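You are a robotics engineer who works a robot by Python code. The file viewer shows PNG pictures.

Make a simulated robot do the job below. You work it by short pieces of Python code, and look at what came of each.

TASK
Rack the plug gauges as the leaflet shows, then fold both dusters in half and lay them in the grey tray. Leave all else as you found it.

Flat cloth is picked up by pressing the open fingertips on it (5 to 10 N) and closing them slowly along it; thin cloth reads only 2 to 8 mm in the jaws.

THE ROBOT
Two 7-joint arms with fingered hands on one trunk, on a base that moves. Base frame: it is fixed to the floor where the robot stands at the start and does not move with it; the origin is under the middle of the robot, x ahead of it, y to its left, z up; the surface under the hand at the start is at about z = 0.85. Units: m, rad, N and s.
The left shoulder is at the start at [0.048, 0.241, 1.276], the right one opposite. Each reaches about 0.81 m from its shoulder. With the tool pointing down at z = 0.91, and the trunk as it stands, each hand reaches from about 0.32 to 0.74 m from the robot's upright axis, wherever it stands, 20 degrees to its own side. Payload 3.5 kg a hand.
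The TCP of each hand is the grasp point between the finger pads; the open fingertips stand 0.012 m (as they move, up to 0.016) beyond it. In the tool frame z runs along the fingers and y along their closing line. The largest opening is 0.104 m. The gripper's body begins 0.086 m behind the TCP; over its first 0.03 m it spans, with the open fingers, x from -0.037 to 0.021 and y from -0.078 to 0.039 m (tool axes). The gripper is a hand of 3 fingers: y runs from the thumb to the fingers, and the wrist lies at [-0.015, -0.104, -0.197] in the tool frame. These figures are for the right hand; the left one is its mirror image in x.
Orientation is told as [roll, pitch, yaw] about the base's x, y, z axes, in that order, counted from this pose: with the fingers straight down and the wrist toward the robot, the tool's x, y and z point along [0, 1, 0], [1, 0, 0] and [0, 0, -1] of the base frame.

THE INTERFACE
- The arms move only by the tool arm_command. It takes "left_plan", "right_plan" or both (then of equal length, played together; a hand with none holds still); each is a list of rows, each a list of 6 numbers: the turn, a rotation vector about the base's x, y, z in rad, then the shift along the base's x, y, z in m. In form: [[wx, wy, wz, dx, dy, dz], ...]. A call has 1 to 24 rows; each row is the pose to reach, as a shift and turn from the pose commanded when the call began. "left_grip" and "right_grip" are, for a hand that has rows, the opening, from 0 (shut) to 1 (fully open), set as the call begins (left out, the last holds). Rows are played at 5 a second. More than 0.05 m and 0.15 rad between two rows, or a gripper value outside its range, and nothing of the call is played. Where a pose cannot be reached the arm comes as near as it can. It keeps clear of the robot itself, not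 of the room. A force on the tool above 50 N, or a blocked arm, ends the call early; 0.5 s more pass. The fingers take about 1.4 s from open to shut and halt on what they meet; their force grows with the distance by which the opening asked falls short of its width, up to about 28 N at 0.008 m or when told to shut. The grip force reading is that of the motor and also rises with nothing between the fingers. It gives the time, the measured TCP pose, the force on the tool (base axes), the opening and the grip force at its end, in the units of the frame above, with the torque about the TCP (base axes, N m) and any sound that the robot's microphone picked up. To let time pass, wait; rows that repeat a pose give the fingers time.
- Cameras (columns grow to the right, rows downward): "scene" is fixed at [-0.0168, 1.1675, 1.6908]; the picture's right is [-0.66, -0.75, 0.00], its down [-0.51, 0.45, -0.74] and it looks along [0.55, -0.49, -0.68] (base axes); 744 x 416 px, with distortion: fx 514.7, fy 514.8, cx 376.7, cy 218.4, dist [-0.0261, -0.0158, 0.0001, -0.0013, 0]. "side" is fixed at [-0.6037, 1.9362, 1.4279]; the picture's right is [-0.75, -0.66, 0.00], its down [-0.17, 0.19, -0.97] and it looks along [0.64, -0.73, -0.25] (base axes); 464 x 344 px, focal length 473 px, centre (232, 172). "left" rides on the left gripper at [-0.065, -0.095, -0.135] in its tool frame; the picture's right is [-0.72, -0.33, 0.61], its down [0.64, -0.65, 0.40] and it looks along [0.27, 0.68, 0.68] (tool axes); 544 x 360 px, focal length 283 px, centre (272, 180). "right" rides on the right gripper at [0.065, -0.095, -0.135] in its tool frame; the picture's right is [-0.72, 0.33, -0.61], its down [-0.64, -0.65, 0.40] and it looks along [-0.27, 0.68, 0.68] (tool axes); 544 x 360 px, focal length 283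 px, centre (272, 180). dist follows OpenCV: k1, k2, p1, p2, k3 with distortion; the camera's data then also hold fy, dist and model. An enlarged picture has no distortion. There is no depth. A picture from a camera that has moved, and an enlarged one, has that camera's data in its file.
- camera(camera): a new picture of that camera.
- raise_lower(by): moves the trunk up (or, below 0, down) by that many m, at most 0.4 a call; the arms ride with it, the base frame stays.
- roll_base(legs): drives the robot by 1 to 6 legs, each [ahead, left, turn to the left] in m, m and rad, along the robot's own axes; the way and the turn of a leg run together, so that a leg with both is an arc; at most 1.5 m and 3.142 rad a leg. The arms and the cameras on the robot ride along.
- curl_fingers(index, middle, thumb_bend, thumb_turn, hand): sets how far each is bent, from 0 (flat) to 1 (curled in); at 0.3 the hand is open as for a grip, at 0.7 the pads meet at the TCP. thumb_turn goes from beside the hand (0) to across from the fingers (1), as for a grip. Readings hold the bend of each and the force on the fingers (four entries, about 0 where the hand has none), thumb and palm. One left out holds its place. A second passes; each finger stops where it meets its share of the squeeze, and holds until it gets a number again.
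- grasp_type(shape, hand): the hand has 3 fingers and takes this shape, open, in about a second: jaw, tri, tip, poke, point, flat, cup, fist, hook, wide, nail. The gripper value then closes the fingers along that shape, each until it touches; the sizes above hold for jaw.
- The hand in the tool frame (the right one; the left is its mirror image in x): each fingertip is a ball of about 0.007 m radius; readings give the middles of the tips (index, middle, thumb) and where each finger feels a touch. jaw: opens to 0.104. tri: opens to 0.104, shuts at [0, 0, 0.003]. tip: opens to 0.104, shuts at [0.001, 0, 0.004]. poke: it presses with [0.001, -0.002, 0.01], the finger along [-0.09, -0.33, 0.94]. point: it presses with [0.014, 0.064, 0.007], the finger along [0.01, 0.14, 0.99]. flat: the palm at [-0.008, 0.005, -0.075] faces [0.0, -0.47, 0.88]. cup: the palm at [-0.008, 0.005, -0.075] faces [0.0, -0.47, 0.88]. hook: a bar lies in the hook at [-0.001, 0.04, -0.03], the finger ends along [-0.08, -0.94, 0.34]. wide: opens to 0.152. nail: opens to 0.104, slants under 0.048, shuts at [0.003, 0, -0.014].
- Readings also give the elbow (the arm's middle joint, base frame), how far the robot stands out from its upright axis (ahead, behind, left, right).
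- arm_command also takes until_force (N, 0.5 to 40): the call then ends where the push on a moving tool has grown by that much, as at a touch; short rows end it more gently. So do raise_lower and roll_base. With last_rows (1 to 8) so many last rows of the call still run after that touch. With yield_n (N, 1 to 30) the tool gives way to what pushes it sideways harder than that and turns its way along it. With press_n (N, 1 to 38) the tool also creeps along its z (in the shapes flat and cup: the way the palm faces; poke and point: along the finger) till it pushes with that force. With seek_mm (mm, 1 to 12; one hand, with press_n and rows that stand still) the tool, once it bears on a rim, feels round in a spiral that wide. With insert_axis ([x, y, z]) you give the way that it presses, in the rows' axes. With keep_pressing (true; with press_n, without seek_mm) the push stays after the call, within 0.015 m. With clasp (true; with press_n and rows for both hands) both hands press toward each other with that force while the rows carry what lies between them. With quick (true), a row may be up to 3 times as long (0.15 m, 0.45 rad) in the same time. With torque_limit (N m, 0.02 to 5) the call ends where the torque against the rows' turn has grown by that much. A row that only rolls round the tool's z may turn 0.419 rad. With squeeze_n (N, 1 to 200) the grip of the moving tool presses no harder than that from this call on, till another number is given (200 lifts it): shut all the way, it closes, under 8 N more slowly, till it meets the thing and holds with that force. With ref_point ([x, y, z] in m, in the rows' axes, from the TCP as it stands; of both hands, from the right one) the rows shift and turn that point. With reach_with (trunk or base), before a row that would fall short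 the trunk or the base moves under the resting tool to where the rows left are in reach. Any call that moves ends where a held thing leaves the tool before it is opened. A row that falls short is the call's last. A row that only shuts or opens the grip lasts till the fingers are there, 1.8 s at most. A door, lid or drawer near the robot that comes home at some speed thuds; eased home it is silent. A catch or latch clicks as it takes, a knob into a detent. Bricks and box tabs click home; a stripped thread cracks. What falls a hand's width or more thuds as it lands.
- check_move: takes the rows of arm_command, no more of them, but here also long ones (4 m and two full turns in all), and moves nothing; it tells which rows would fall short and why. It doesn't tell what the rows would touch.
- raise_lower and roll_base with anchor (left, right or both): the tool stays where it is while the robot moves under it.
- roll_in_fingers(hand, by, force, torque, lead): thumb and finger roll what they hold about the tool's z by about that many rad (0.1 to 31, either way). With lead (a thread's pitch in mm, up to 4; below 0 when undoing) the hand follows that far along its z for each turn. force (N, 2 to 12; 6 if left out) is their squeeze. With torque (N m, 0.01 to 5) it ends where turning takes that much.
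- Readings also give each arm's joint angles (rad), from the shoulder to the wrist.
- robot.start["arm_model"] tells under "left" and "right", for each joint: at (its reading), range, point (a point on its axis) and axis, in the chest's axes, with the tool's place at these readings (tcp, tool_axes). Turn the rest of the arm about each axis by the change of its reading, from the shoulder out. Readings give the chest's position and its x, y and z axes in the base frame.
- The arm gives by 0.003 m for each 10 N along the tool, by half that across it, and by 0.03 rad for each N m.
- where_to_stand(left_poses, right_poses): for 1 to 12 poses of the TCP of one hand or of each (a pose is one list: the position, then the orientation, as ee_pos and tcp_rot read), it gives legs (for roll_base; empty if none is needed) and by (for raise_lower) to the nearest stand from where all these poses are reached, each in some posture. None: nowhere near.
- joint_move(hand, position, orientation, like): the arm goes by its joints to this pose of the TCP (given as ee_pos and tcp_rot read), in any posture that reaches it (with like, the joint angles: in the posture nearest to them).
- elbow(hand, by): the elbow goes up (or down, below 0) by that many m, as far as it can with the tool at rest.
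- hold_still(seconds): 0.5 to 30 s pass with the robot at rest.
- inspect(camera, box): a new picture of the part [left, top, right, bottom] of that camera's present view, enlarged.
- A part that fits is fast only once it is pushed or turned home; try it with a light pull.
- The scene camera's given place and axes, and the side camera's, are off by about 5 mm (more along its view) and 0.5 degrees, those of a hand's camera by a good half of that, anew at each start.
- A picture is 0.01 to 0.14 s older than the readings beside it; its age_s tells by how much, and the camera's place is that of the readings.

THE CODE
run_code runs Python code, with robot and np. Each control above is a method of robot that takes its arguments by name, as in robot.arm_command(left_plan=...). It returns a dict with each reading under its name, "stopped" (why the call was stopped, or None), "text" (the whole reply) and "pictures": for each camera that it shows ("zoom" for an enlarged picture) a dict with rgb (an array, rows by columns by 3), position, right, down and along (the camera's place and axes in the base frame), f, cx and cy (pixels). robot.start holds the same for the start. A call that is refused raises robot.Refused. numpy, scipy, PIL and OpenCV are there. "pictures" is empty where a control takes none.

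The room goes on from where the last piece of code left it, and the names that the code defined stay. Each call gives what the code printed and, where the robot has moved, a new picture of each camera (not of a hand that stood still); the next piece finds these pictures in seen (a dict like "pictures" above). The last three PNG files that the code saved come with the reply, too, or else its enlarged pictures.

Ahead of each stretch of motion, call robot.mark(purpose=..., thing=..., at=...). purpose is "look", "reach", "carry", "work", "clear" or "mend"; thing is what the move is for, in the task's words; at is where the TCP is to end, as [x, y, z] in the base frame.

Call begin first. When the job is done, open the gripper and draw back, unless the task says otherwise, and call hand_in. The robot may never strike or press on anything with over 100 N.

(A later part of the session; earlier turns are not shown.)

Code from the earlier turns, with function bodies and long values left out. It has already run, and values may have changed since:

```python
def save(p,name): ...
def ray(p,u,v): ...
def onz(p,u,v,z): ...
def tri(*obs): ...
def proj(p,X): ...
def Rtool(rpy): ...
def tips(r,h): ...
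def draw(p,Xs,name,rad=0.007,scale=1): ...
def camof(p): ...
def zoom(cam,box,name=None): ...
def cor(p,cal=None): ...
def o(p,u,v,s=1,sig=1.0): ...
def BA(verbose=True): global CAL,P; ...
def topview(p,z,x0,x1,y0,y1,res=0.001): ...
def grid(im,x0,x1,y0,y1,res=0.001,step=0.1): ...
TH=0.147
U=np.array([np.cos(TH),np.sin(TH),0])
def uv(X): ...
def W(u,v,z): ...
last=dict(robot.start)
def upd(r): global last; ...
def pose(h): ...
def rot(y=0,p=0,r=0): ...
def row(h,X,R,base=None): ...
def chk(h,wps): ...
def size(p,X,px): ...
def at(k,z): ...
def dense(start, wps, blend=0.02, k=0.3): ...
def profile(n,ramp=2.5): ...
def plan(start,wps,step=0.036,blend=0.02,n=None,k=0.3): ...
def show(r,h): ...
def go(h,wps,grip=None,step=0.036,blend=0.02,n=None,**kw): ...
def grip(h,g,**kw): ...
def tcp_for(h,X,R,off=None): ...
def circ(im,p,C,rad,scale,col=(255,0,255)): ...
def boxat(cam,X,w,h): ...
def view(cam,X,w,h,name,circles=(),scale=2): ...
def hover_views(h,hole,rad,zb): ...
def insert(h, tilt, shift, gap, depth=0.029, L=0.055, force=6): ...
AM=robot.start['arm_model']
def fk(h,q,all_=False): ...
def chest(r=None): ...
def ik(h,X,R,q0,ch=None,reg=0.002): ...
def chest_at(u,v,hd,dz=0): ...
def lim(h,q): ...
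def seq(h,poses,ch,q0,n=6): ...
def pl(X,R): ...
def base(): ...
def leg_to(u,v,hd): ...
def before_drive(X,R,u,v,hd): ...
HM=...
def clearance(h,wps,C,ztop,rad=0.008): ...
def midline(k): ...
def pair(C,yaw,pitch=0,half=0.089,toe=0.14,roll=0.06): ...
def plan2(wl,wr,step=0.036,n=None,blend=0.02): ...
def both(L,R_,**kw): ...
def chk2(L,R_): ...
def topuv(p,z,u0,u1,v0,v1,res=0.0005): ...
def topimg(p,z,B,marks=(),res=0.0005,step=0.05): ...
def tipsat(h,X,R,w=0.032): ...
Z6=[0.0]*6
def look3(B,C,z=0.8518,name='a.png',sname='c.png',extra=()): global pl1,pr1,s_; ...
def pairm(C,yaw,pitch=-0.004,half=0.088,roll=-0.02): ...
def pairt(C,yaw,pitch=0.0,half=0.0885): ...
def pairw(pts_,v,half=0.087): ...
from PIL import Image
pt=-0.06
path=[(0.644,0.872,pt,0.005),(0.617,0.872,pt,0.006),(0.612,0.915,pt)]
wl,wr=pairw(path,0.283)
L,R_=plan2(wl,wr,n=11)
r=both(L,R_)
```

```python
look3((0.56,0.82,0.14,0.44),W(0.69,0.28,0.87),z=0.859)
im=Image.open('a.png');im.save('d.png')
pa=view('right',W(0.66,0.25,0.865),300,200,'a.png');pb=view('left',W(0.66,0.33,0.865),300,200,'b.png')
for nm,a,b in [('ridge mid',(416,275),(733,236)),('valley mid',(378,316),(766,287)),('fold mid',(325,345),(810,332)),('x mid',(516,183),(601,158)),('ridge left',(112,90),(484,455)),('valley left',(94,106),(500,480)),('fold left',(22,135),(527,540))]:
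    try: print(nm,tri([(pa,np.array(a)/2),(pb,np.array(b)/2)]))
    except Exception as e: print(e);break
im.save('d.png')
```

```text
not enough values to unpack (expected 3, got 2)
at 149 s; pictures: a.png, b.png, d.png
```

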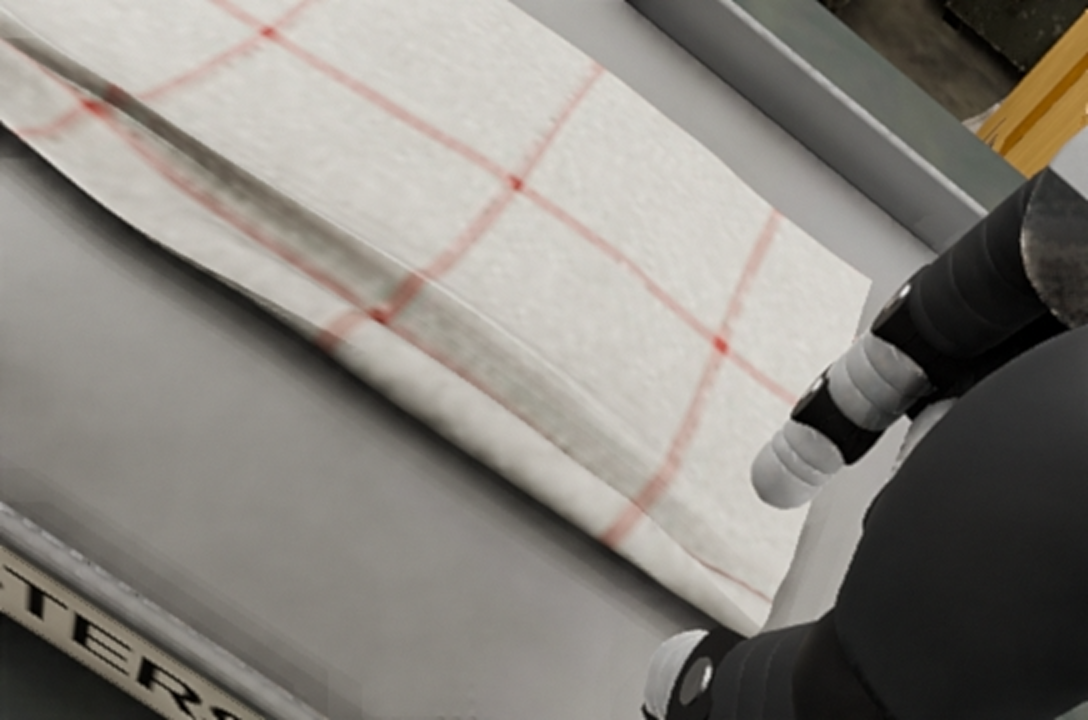

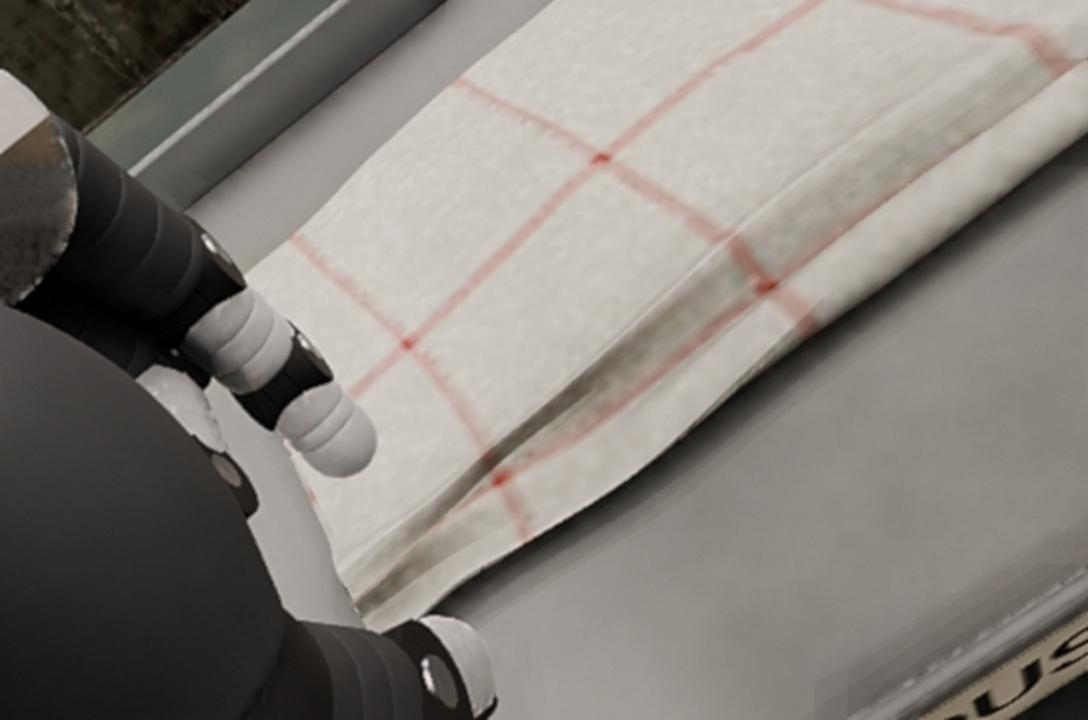

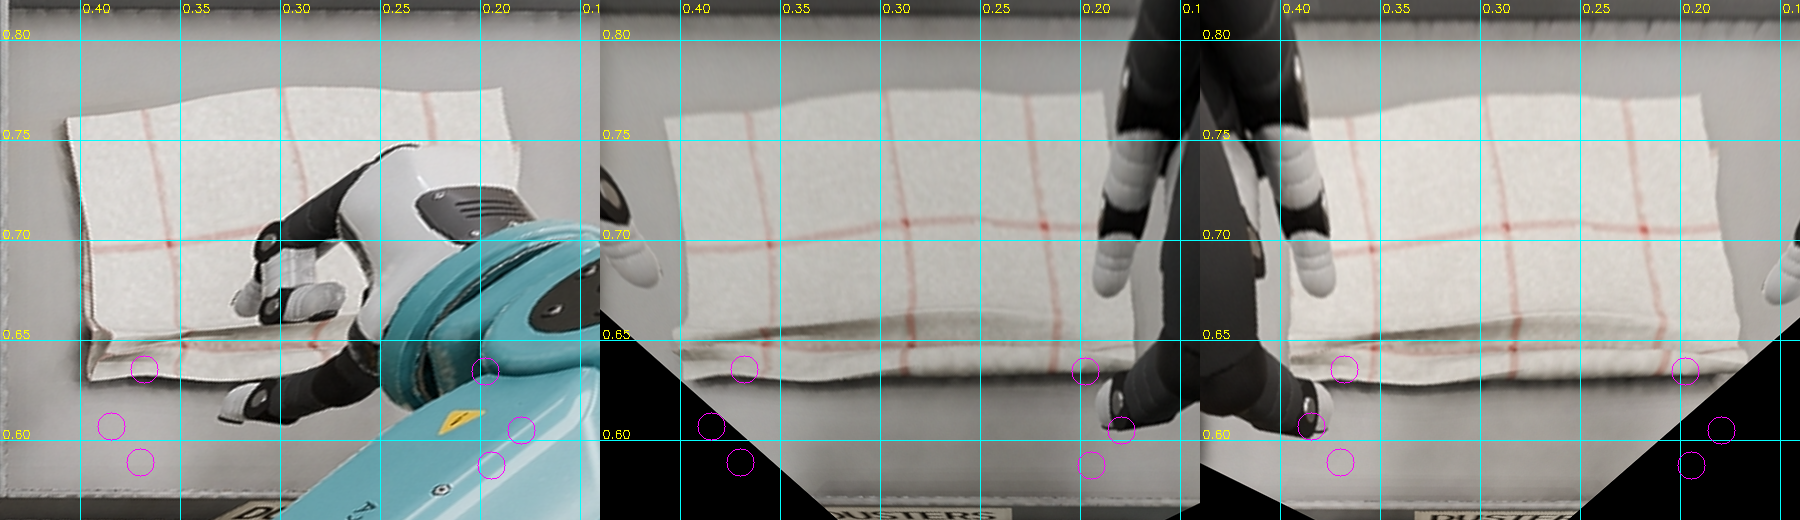

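```python
for nm,a,b in [('ridge mid',(416,275),(733,236)),('valley mid',(378,316),(766,287)),('fold mid',(325,345),(810,332)),('x mid',(516,183),(601,158)),('ridge left',(112,90),(484,455)),('valley left',(94,106),(500,480)),('fold left',(22,135),(527,540))]:
    X,e=tri((pa,a[0]/2,a[1]/2),(pb,b[0]/2,b[1]/2));print(nm,uv(X),np.round(e,4))
s1=view('scene',W(0.71,0.40,0.858),80,45,'a.png')
s2=view('scene',W(0.75,0.19,0.858),80,45,'b.png')
s3=view('left',W(0.73,0.19,0.858),100,66,'c.png')
```

```text
ridge mid [0.6413 0.2826 0.882 ] [0.0018 0.0018]
valley mid [0.6332 0.2837 0.8737] [0.0023 0.0023]
fold mid [0.6177 0.2852 0.8768] [0.0029 0.0029]
x mid [0.6915 0.2866 0.8721] [0.0013 0.0013]
ridge left [0.6388 0.3499 0.8752] [0.002 0.002]
valley left [0.6342 0.3502 0.8724] [0.0028 0.0028]
fold left [0.6203 0.3523 0.8706] [0.0031 0.0031]
at 149 s; pictures: a.png, b.png, c.png
```

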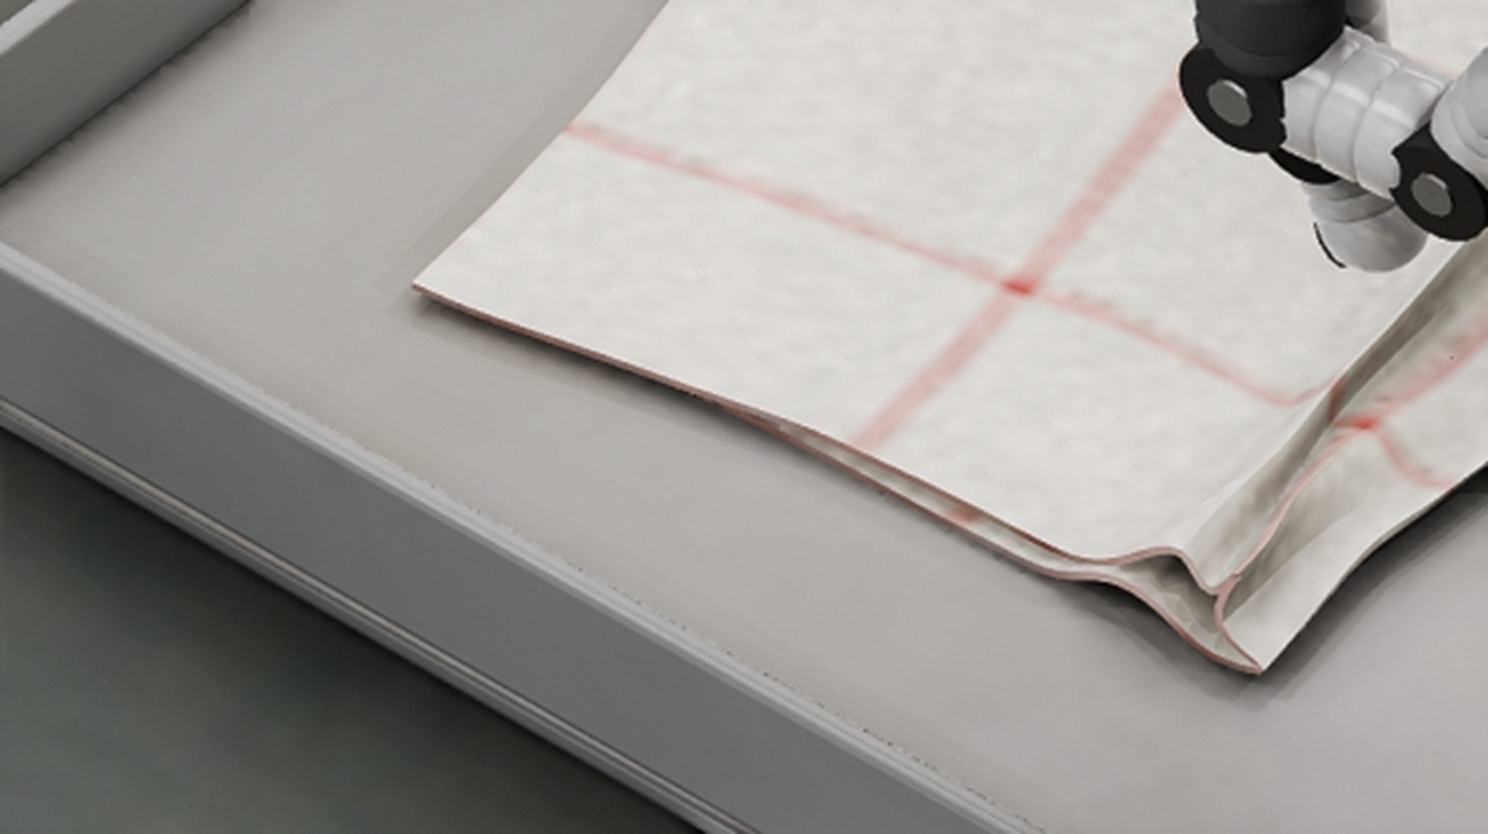

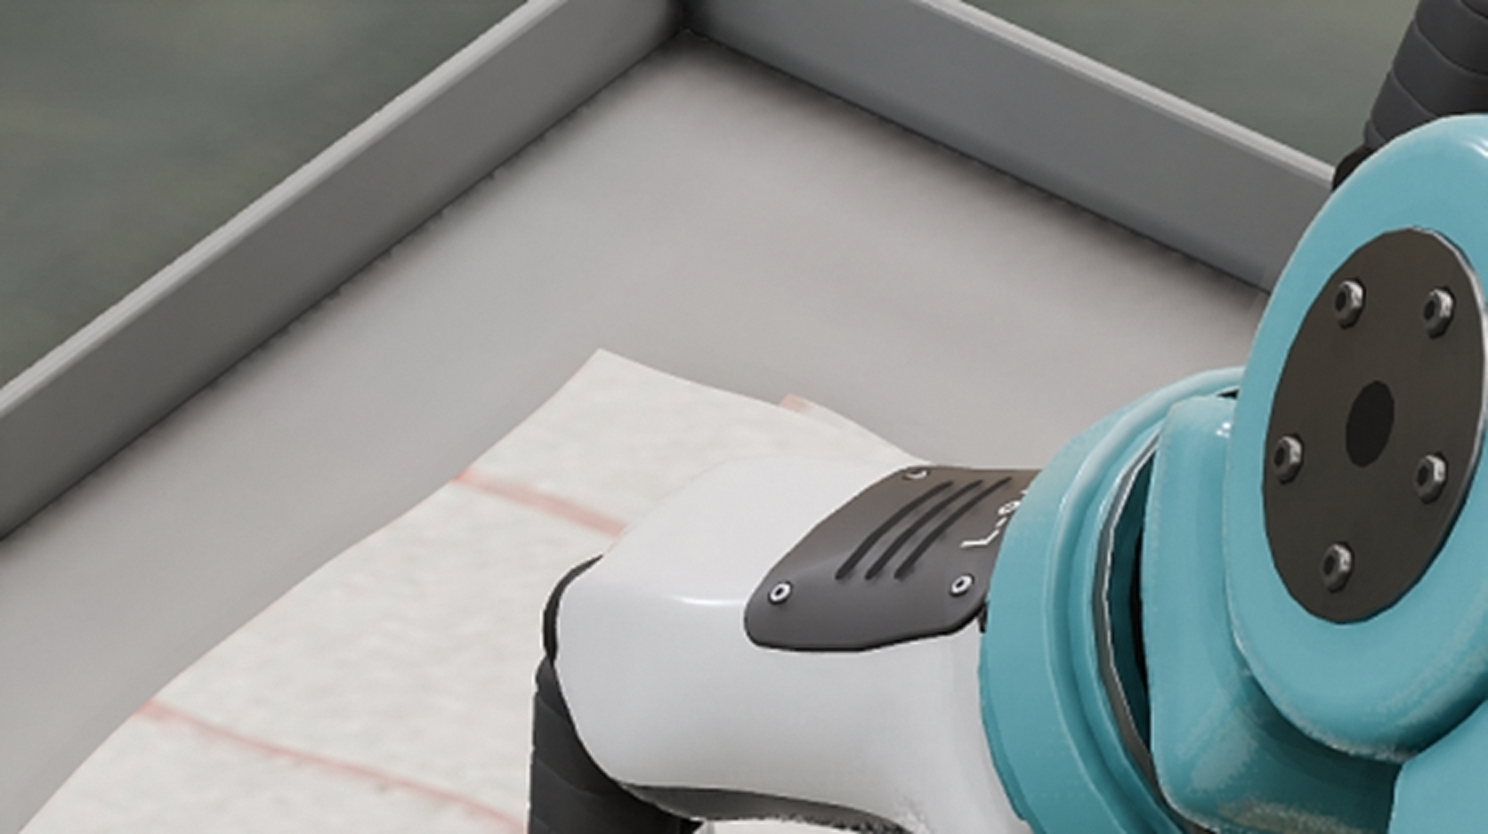

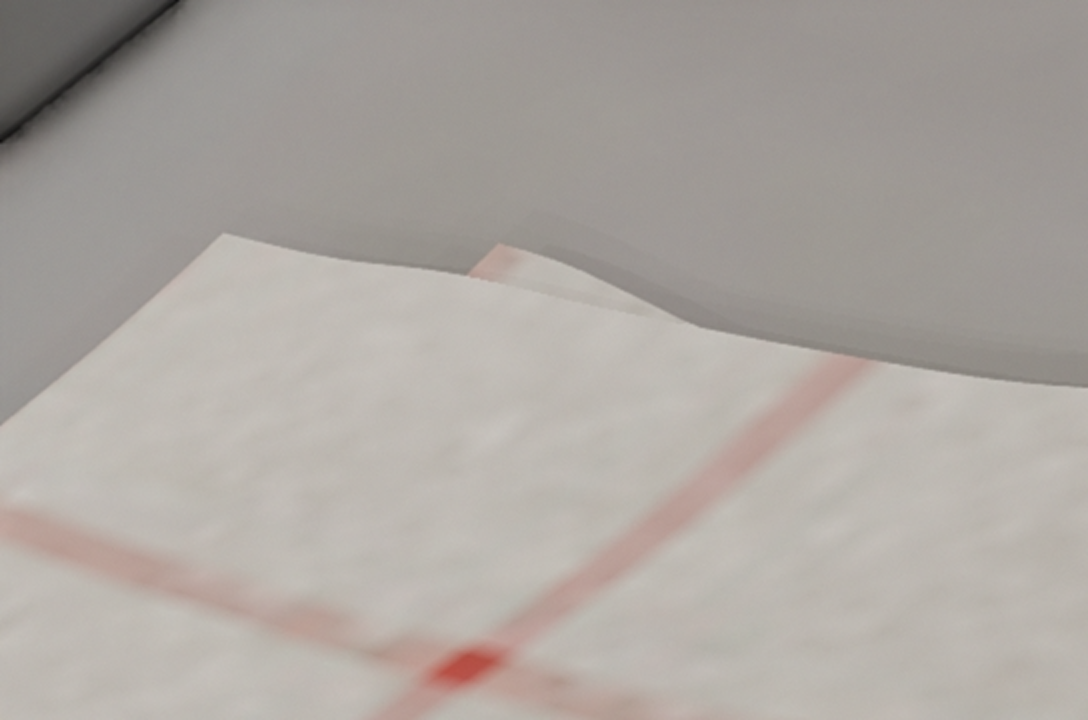

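```python
for nm,a,b in [('ridge mid',(416,275),(733,236)),('valley mid',(378,316),(766,287)),('fold mid',(325,345),(810,332)),('x mid',(516,183),(601,158)),('ridge left',(112,90),(484,455)),('valley left',(94,106),(500,480)),('fold left',(22,135),(527,540))]:
    X,e=tri((cor(pa),a[0]/2,a[1]/2),(cor(pb),b[0]/2,b[1]/2));print(nm,uv(X),np.round(e,4))
for nm,a,b in [('top corner R',(601,350),(224,234)),('bottom corner R',(790,396),(500,244))]:
    X,e=tri((cor(s2),a[0]/2,a[1]/2),(cor(s3),b[0]/2,b[1]/2));print(nm,uv(X),np.round(e,4), uv(onz(cor(s2),a[0]/2,a[1]/2,0.858)))
for nm,a,z in [('top corner L',(414,287),0.860),('top q',(862,448),0.860),('bot q',(958,520),0.857),('fold L',(1262,668),0.857),('ridge L',(1172,550),0.868)]:
    print(nm,uv(onz(cor(s1),a[0]/2,a[1]/2,z)))
```

```text
ridge mid [0.6541 0.2833 0.8698] [0.0004 0.0004]
valley mid [0.6455 0.2843 0.8609] [0.0006 0.0006]
fold mid [0.6291 0.286  0.8641] [0.0008 0.0008]
x mid [0.7067 0.2871 0.8602] [0.0007 0.0007]
ridge left [0.6459 0.352  0.87  ] [0.0003 0.0003]
valley left [0.6415 0.3523 0.8669] [0.0009 0.0009]
fold left [0.6271 0.3545 0.8652] [0.0009 0.0009]
top corner R [0.7776 0.1874 0.8561] [0.0007 0.0007] [0.7768 0.1887 0.858 ]
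bottom corner R [0.7495 0.1789 0.8564] [0.0005 0.0005] [0.7489 0.18   0.858 ]
top corner L [0.7598 0.4082 0.86  ]
top q [0.6946 0.3952 0.86  ]
bot q [0.6784 0.3956 0.857 ]
fold L [0.6317 0.3929 0.857 ]
ridge L [0.6472 0.3924 0.868 ]
at 149 s; pictures: none, as the robot has not moved
```

```python
q=pairt(W(0.713,0.292,0.881),TH,-0.28,0.087)['right']
wps=[(q[0]+np.array([0,0,0.022])-0.012*U,q[1],0.012),(q[0],q[1])]
print(chk('right',wps))
robot.mark(purpose='work',thing='white duster',at=[float(x) for x in q[0]-0.022*U])
r=go('right',wps,n=9)
print([uv(t).round(4) for t in tips(last,'right')])
r=upd(robot.arm_command(right_plan=[Z6]*4,press_n=2.5));show(r,'right')
print([uv(t).round(4) for t in tips(last,'right')], r.get('right_mean force'))
s2=view('scene',W(0.70,0.24,0.858),124,70,'b.png')
```

```text
Traceback (most recent call last):
  File "code80", line 3, in <module>
    print(chk('right',wps))
          ~~~^^^^^^^^^^^^^
  File "code10", line 17, in chk
    r=robot.check_move(**{h+'_plan':[row(h,X,R) for X,R in wps]}); return r['text']
                                                    ^^^
ValueError: too many values to unpack (expected 2)
at 149 s; pictures: none, as the robot has not moved
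```

```python
print(chk('right',[w[:2] for w in wps]))
robot.mark(purpose='work',thing='white duster',at=[float(x) for x in q[0]-0.022*U])
r=go('right',wps,n=9)
print([uv(t).round(4) for t in tips(last,'right')])
r=upd(robot.arm_command(right_plan=[Z6]*4,press_n=2.5));show(r,'right')
print([uv(t).round(4) for t in tips(last,'right')], r.get('right_mean force'))
s2=view('scene',W(0.70,0.24,0.858),124,70,'b.png')
```

```text
every row is in reach
right fingertips at the last pose, as now bent (base frame): [[0.698, 0.313, 0.884], [0.662, 0.29, 0.925], [0.654, 0.304, 0.872]]
right t 151.3 stopped None pos [0.6747, 0.3073, 0.8816] rot [0.139, -0.273, 0.204] F [-0.1, 0.0, -0.5] T [0.0, 0.03, 0.03] w 0.0307 gf 0.1 ff [0.0, 0.0, 0.0, 0.1, 0.0, 0.1]
    right joints allow a turn about the tool's z of: [1.396, -0.524]
[array([0.7357, 0.2075, 0.8838]), array([0.6966, 0.1888, 0.9254]), array([0.69  , 0.2042, 0.8719])]
right t 152.4 stopped None pos [0.6755, 0.3086, 0.8769] rot [0.143, -0.277, 0.202] F [-0.4, 0.9, -0.4] T [-0.03, -0.01, -0.02] w 0.0307 gf 0.1 ff [0.1, 0.1, 0.0, 0.1, 0.0, 0.0]
    right joints allow a turn about the tool's z of: [1.396, -0.524]
[array([0.7367, 0.2086, 0.8792]), array([0.6974, 0.1898, 0.9206]), array([0.691 , 0.2055, 0.8671])] [0.05, 0.19, -0.07]
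at 152 s; pictures: scene, right, side, b.png
```

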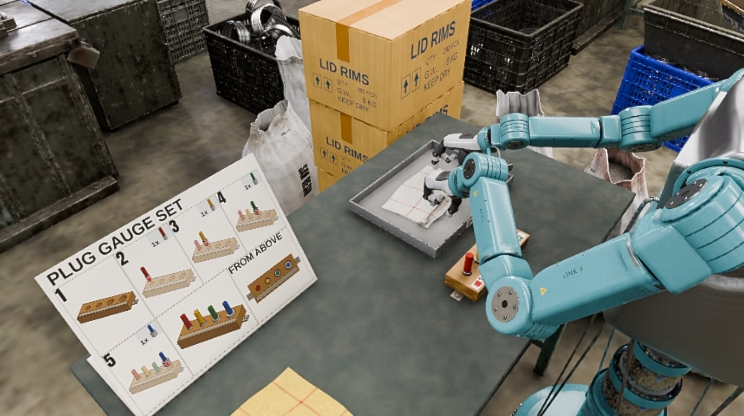

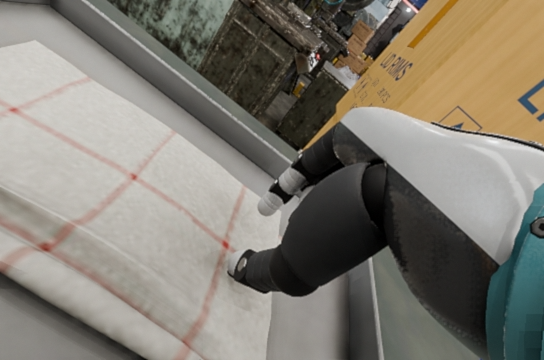

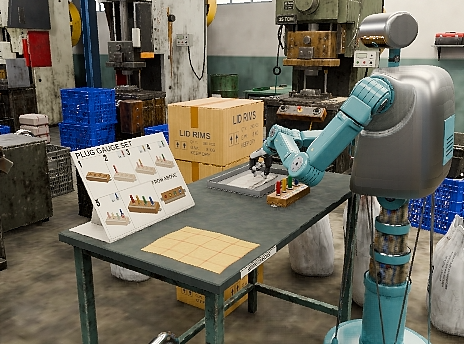

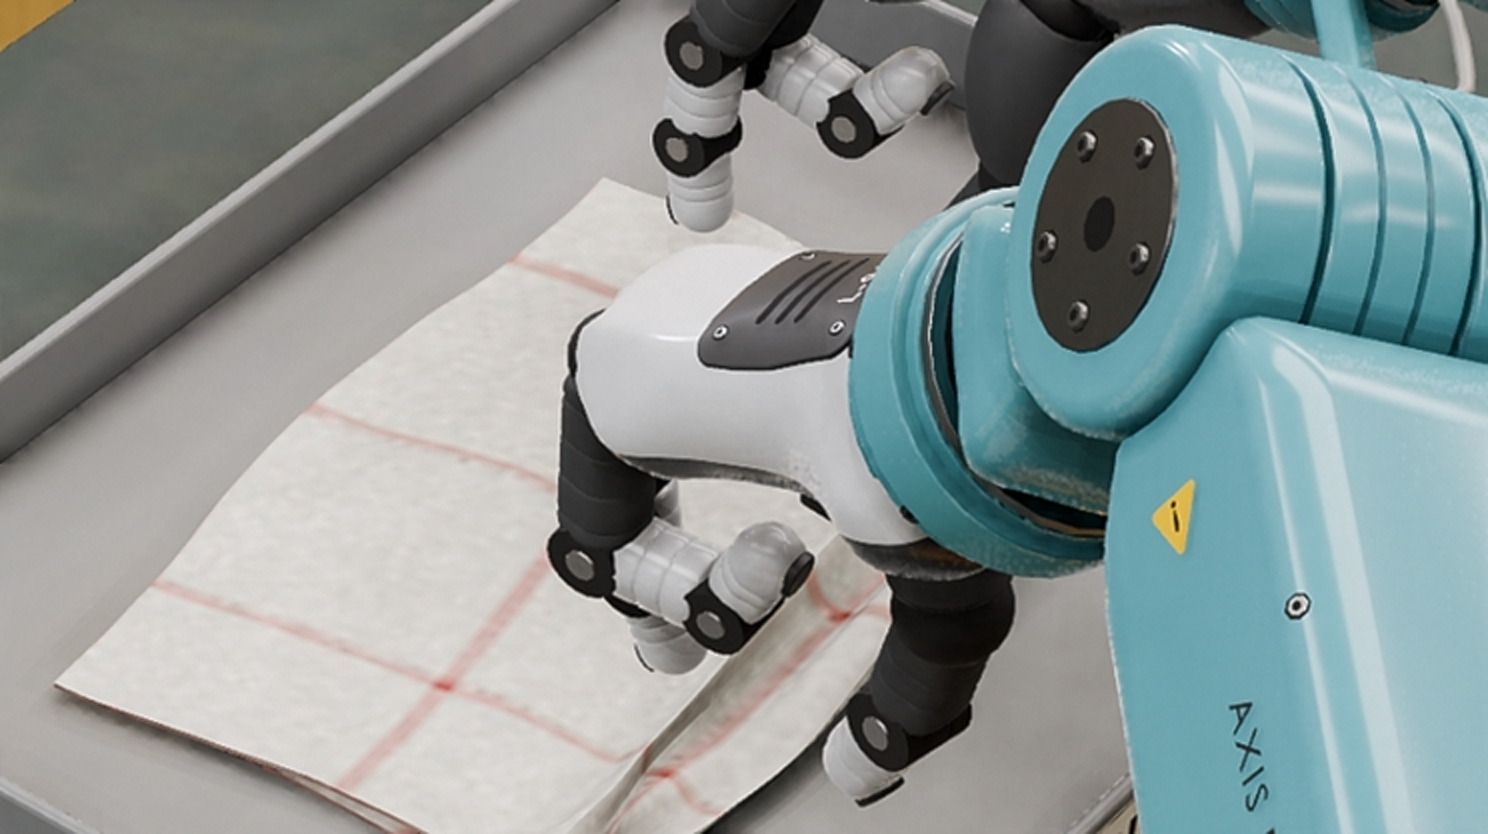

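```python
rows=[Z6]*3+[[0,0,0,*(-0.024*U*t)] for t in (0.12,0.32,0.55,0.78,0.94,1.0)]
r=upd(robot.arm_command(right_plan=[[float(x) for x in w] for w in rows],press_n=2.5));show(r,'right')
print([uv(t).round(4) for t in tips(last,'right')])
s3=view('left',W(0.70,0.22,0.858),220,146,'c.png')
s2=view('scene',W(0.70,0.28,0.858),124,70,'b.png')
```

```text
right t 154.8 stopped None pos [0.6561, 0.307, 0.8737] rot [0.143, -0.279, 0.202] F [1.4, 0.2, 4.7] T [-0.02, 0.11, 0.01] w 0.0292 gf 0.0 ff [0.0, 0.1, 0.0, 0.1, 0.0, 0.0]
    right joints allow a turn about the tool's z of: [1.571, -0.524]
[array([0.7173, 0.2099, 0.876 ]), array([0.6779, 0.1911, 0.9174]), array([0.6743, 0.2068, 0.866 ])]
at 155 s; pictures: scene, right, side, c.png, b.png
```

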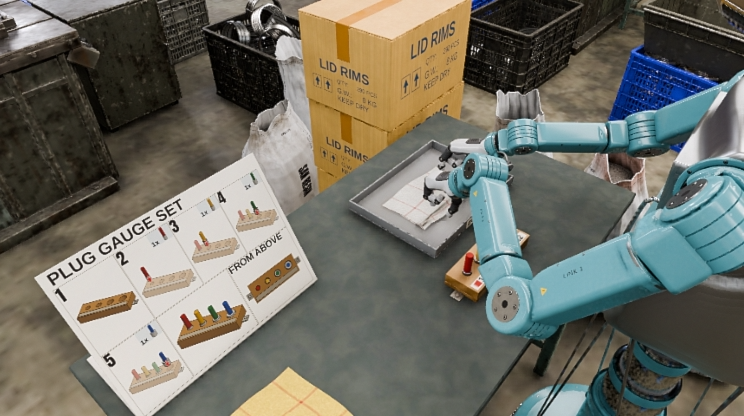

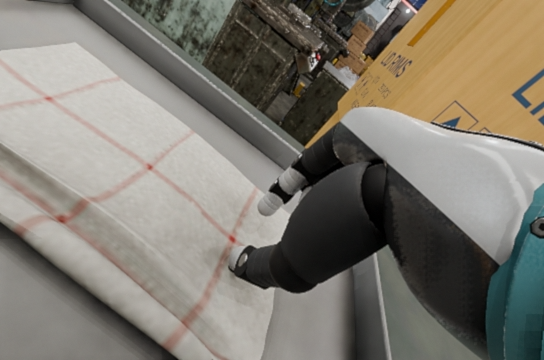

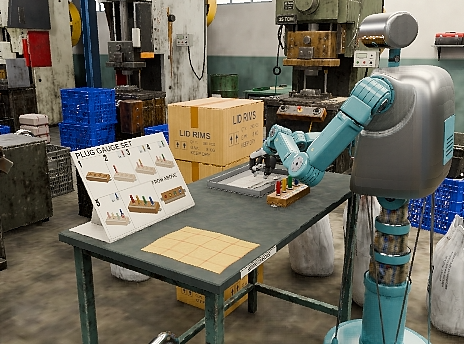

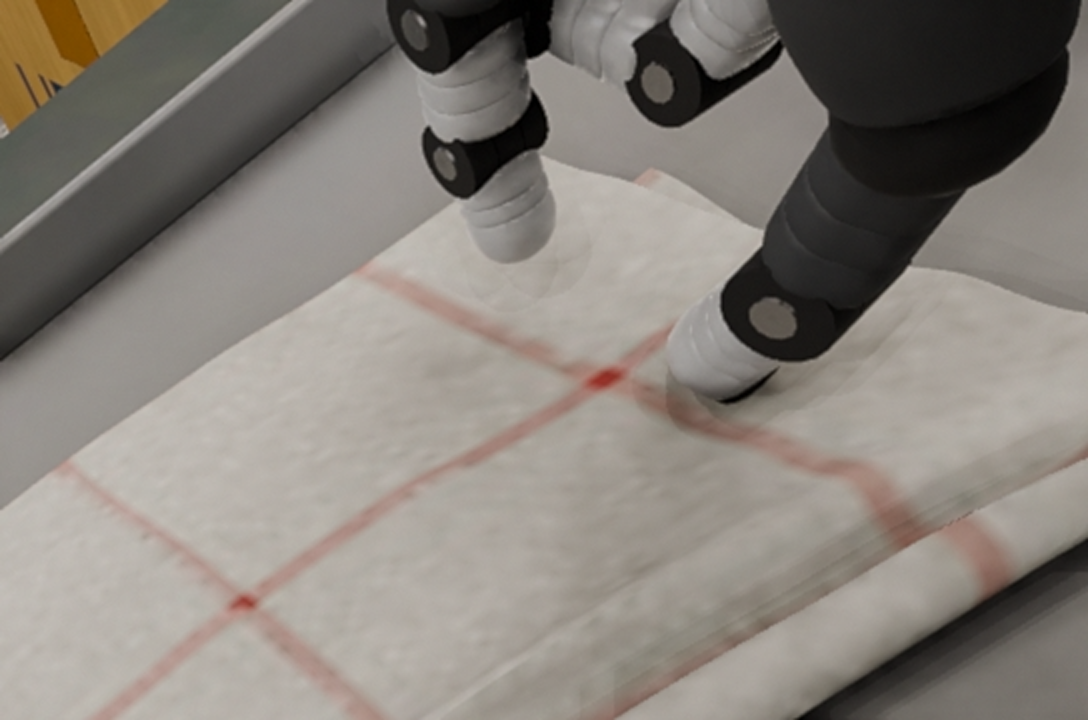

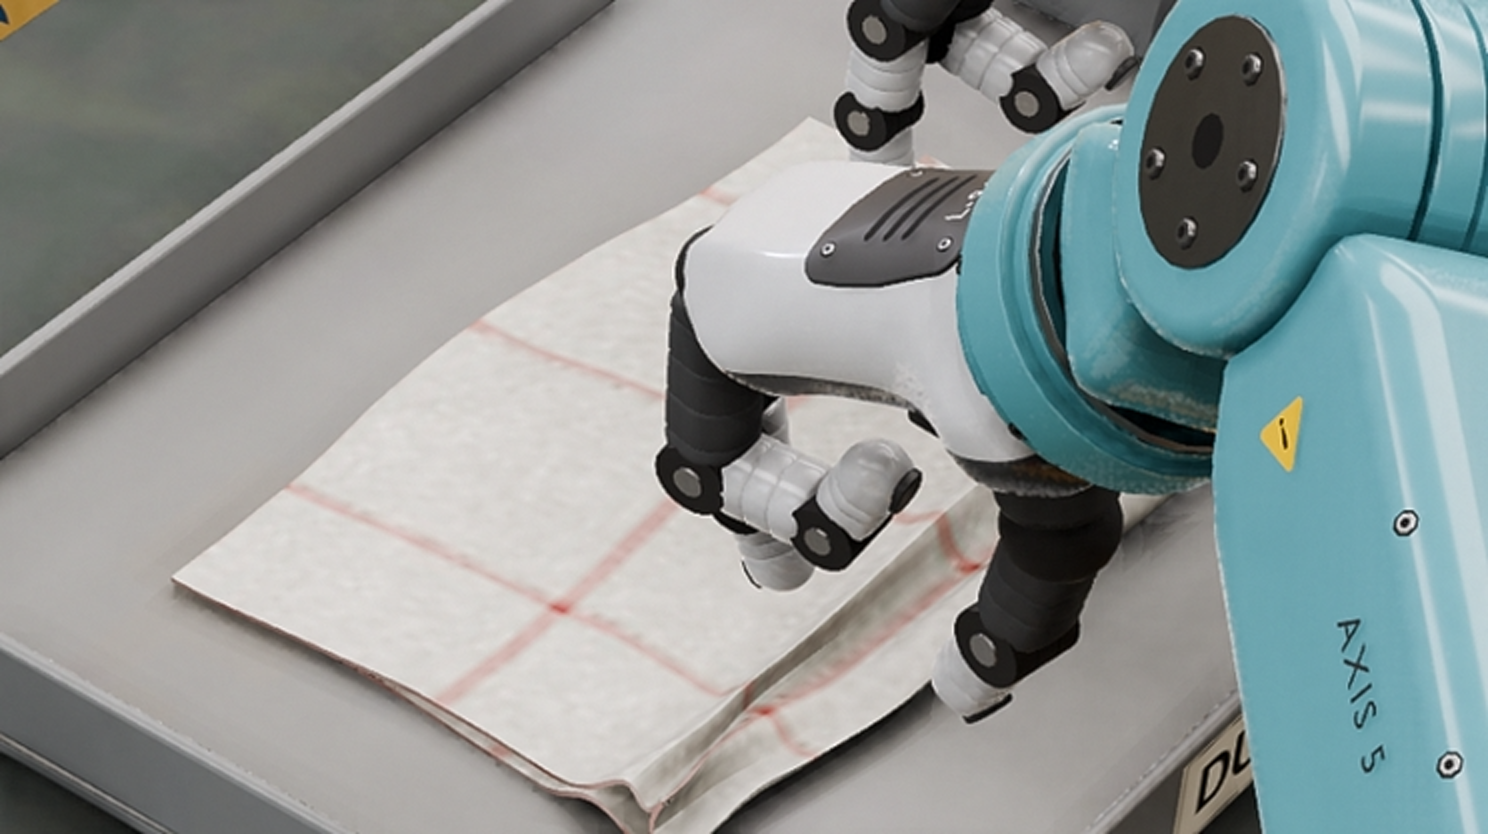

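```python
print(base())
ST=(0.02,0.955,0.0)
Cy=W(0.4716+0.008,0.968,0.99)
qq=pairt(Cy,TH+0.008,0.0,0.087)
tl=before_drive(*qq['left'],*ST);tr=before_drive(*qq['right'],*ST)
print(uv(tl[0]),uv(tr[0]))
Xl,Rl=pose('left');Xr,Rr=pose('right')
wl=[(Xl+np.array([0,0,0.05]),Rl,0.025),tl]
wr=[(Xr+np.array([0,0,0.075])-0.005*U,Rr,0.03),tr]
L,R_=plan2(wl,wr)
print(len(L),chk2(L,R_))
print([ (k,round(min(clearance('left',wl,P[k],0.935),clearance('right',wr,P[k],0.935)),3)) for k in ('h32','h27','h22','h18')])
```

```text
(array([0.0388, 0.3162, 0.    ]), 0.143)
[0.544  0.4053 0.99  ] [0.5447 0.2313 0.99  ]
9 every row is in reach
[('h32', np.float64(0.086)), ('h27', np.float64(0.06)), ('h22', np.float64(0.056)), ('h18', np.float64(0.079))]
at 155 s; pictures: scene, side
```

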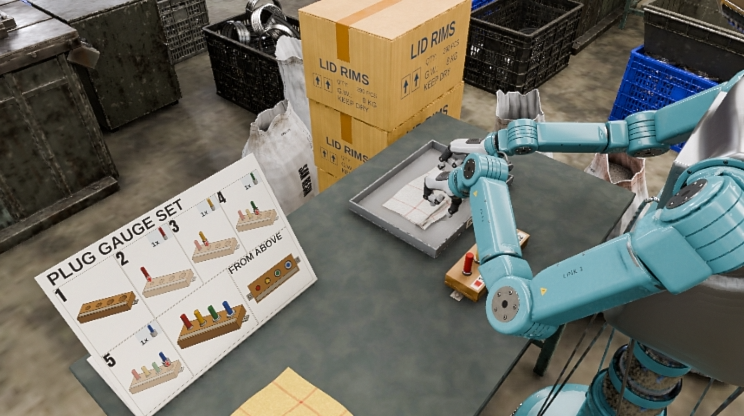

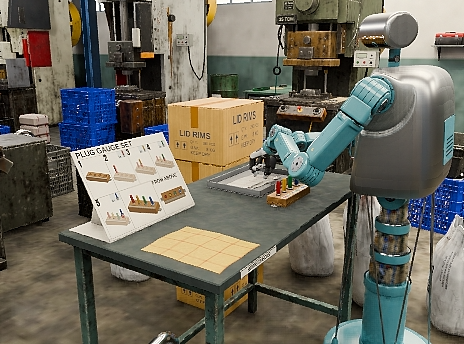

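```python
robot.mark(purpose='clear',thing='white duster',at=[float(x) for x in (tl[0]+tr[0])/2])
r=both(L,R_)
print(uv(np.array(last['left_elbow'])),uv(np.array(last['right_elbow'])))
look3((0.56,0.82,0.14,0.44),W(0.69,0.28,0.87),z=0.859)
Image.open('a.png').save('d.png')
```

```text
left t 157.0 stopped None pos [0.4793, 0.4808, 0.9886] rot [-0.145, 0.003, 0.099] F [0.0, 0.5, -0.1] T [0.0, -0.01, 0.03] w 0.0337 gf 0.0 ff [0.0, 0.0, 0.0, 0.0, 0.0, 0.0]
    left joints allow a turn about the tool's z of: [3.84, -0.524] | right joints allow a turn about the tool's z of: [0.524, -3.84]
right t 157.0 stopped None pos [0.5044, 0.3081, 0.9871] rot [0.148, 0.004, 0.2] F [0.2, 0.2, 0.4] T [0.0, -0.04, 0.03] w 0.0305 gf 0.0 ff [0.0, 0.0, 0.1, 0.0, 0.1, 0.1]
    left joints allow a turn about the tool's z of: [3.84, -0.524] | right joints allow a turn about the tool's z of: [0.524, -3.84]
[0.2931 0.6442 1.0434] [ 0.3113 -0.0363  1.0614]
at 157 s; pictures: scene, right, left, side, c.png, a.png, d.png
```

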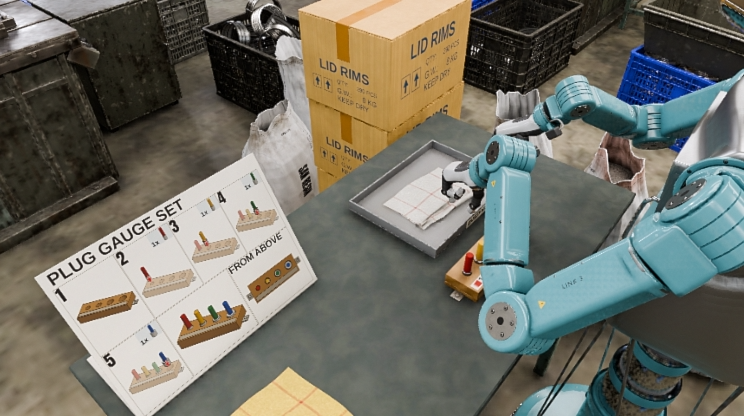

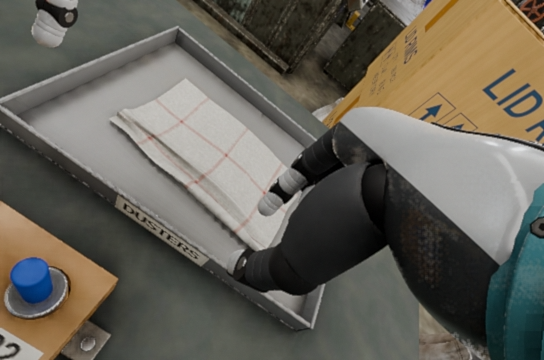

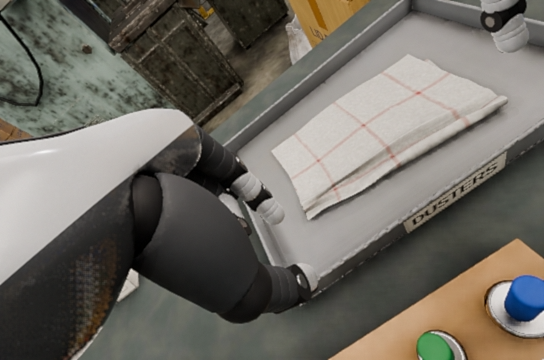

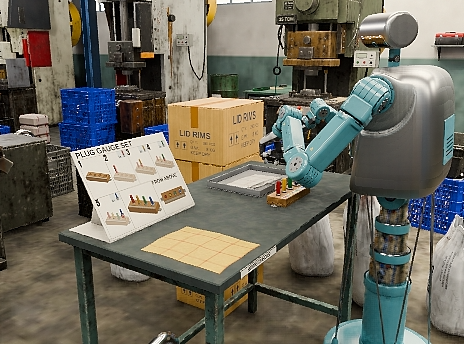

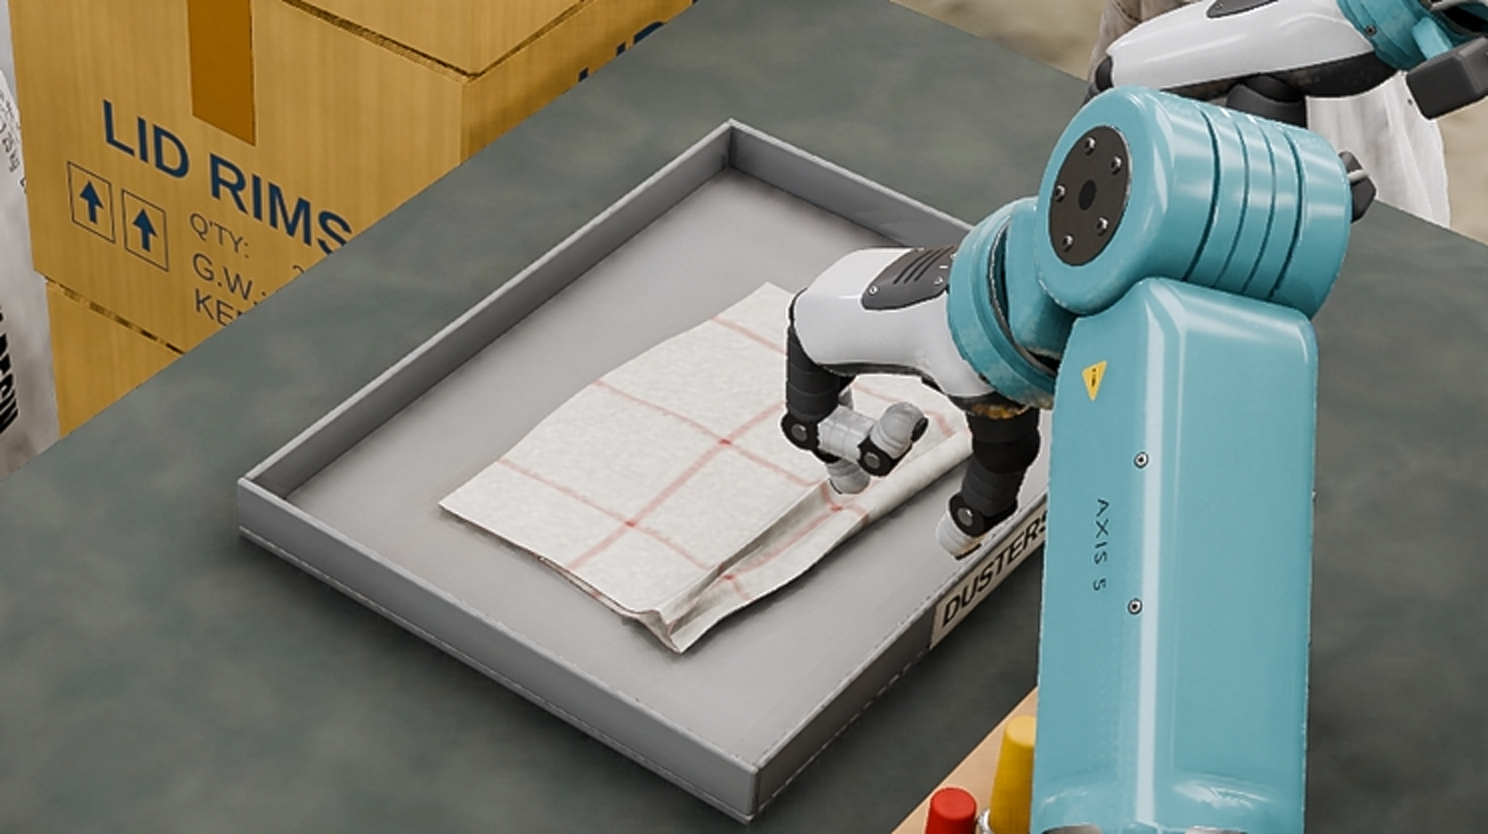

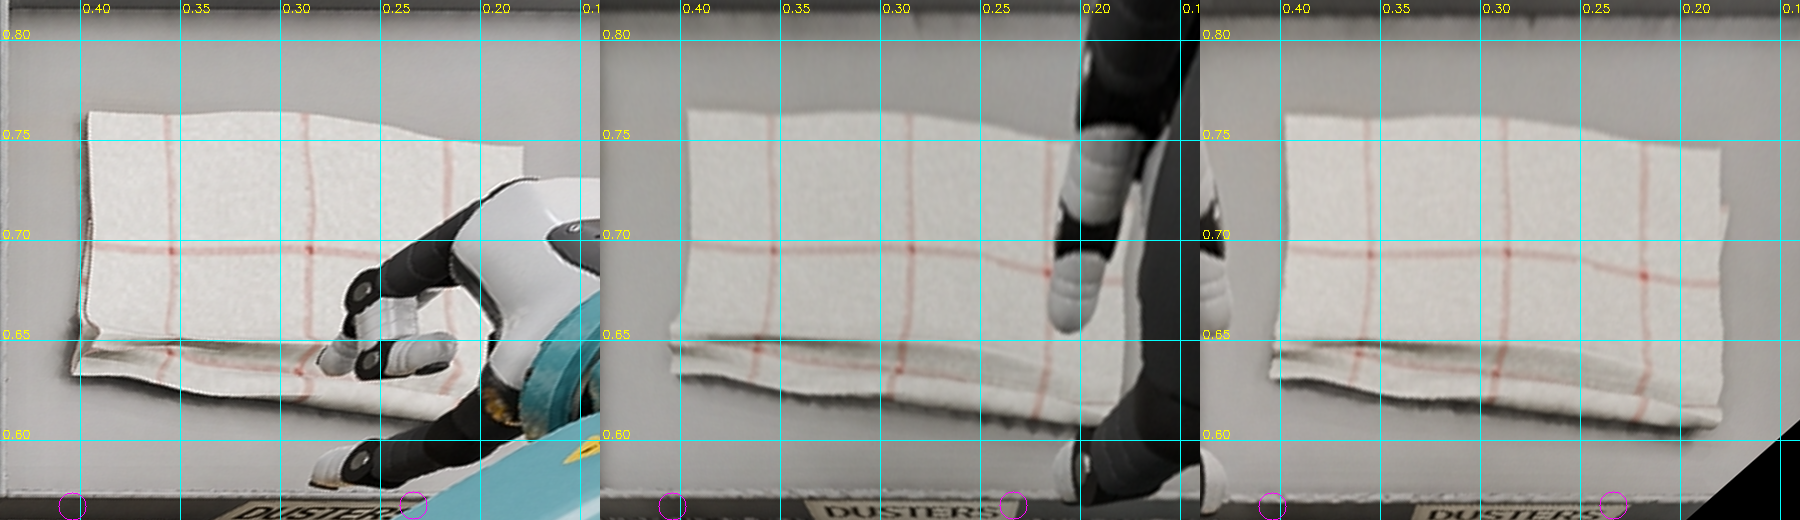

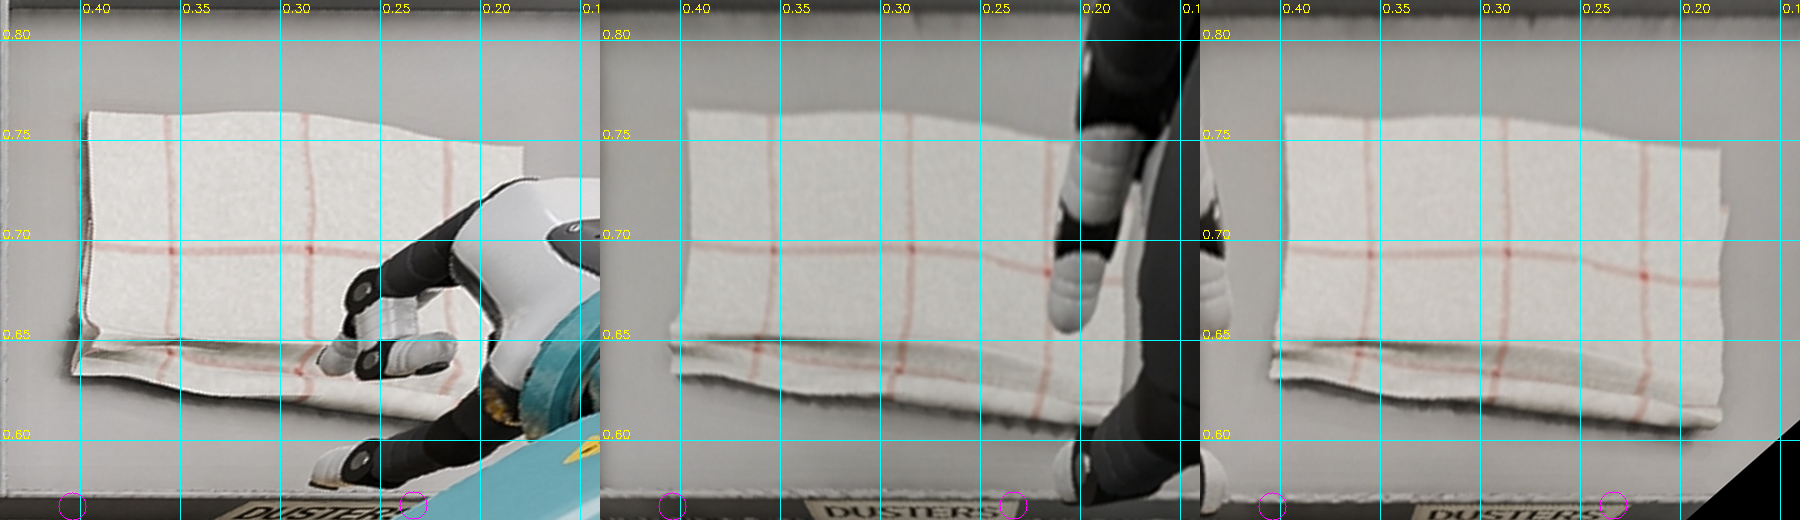

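```python
robot.mark(purpose='reach',thing='yellow duster',at=[float(x) for x in W(0.48,0.968,0.868)])
lg=leg_to(*ST);print(lg)
r=upd(robot.roll_base(legs=[lg]));print(r['stopped'],uv(base()[0]),base()[1])
for h in ('left','right'): print(uv(pose(h)[0]))
look3((0.30,0.64,0.82,1.12),W(0.50,0.95,0.852),z=0.8525)
Image.open('a.png').save('d.png')
```

```text
[-0.06599141814324089, 0.6477630606518412, 0.0040000000000000036]
None [0.0216 0.9525 0.    ] 0.15
[0.4766 1.0579 0.9894]
[0.4776 0.8842 0.9867]
at 160 s; pictures: scene, right, left, side, c.png, a.png, d.png
```

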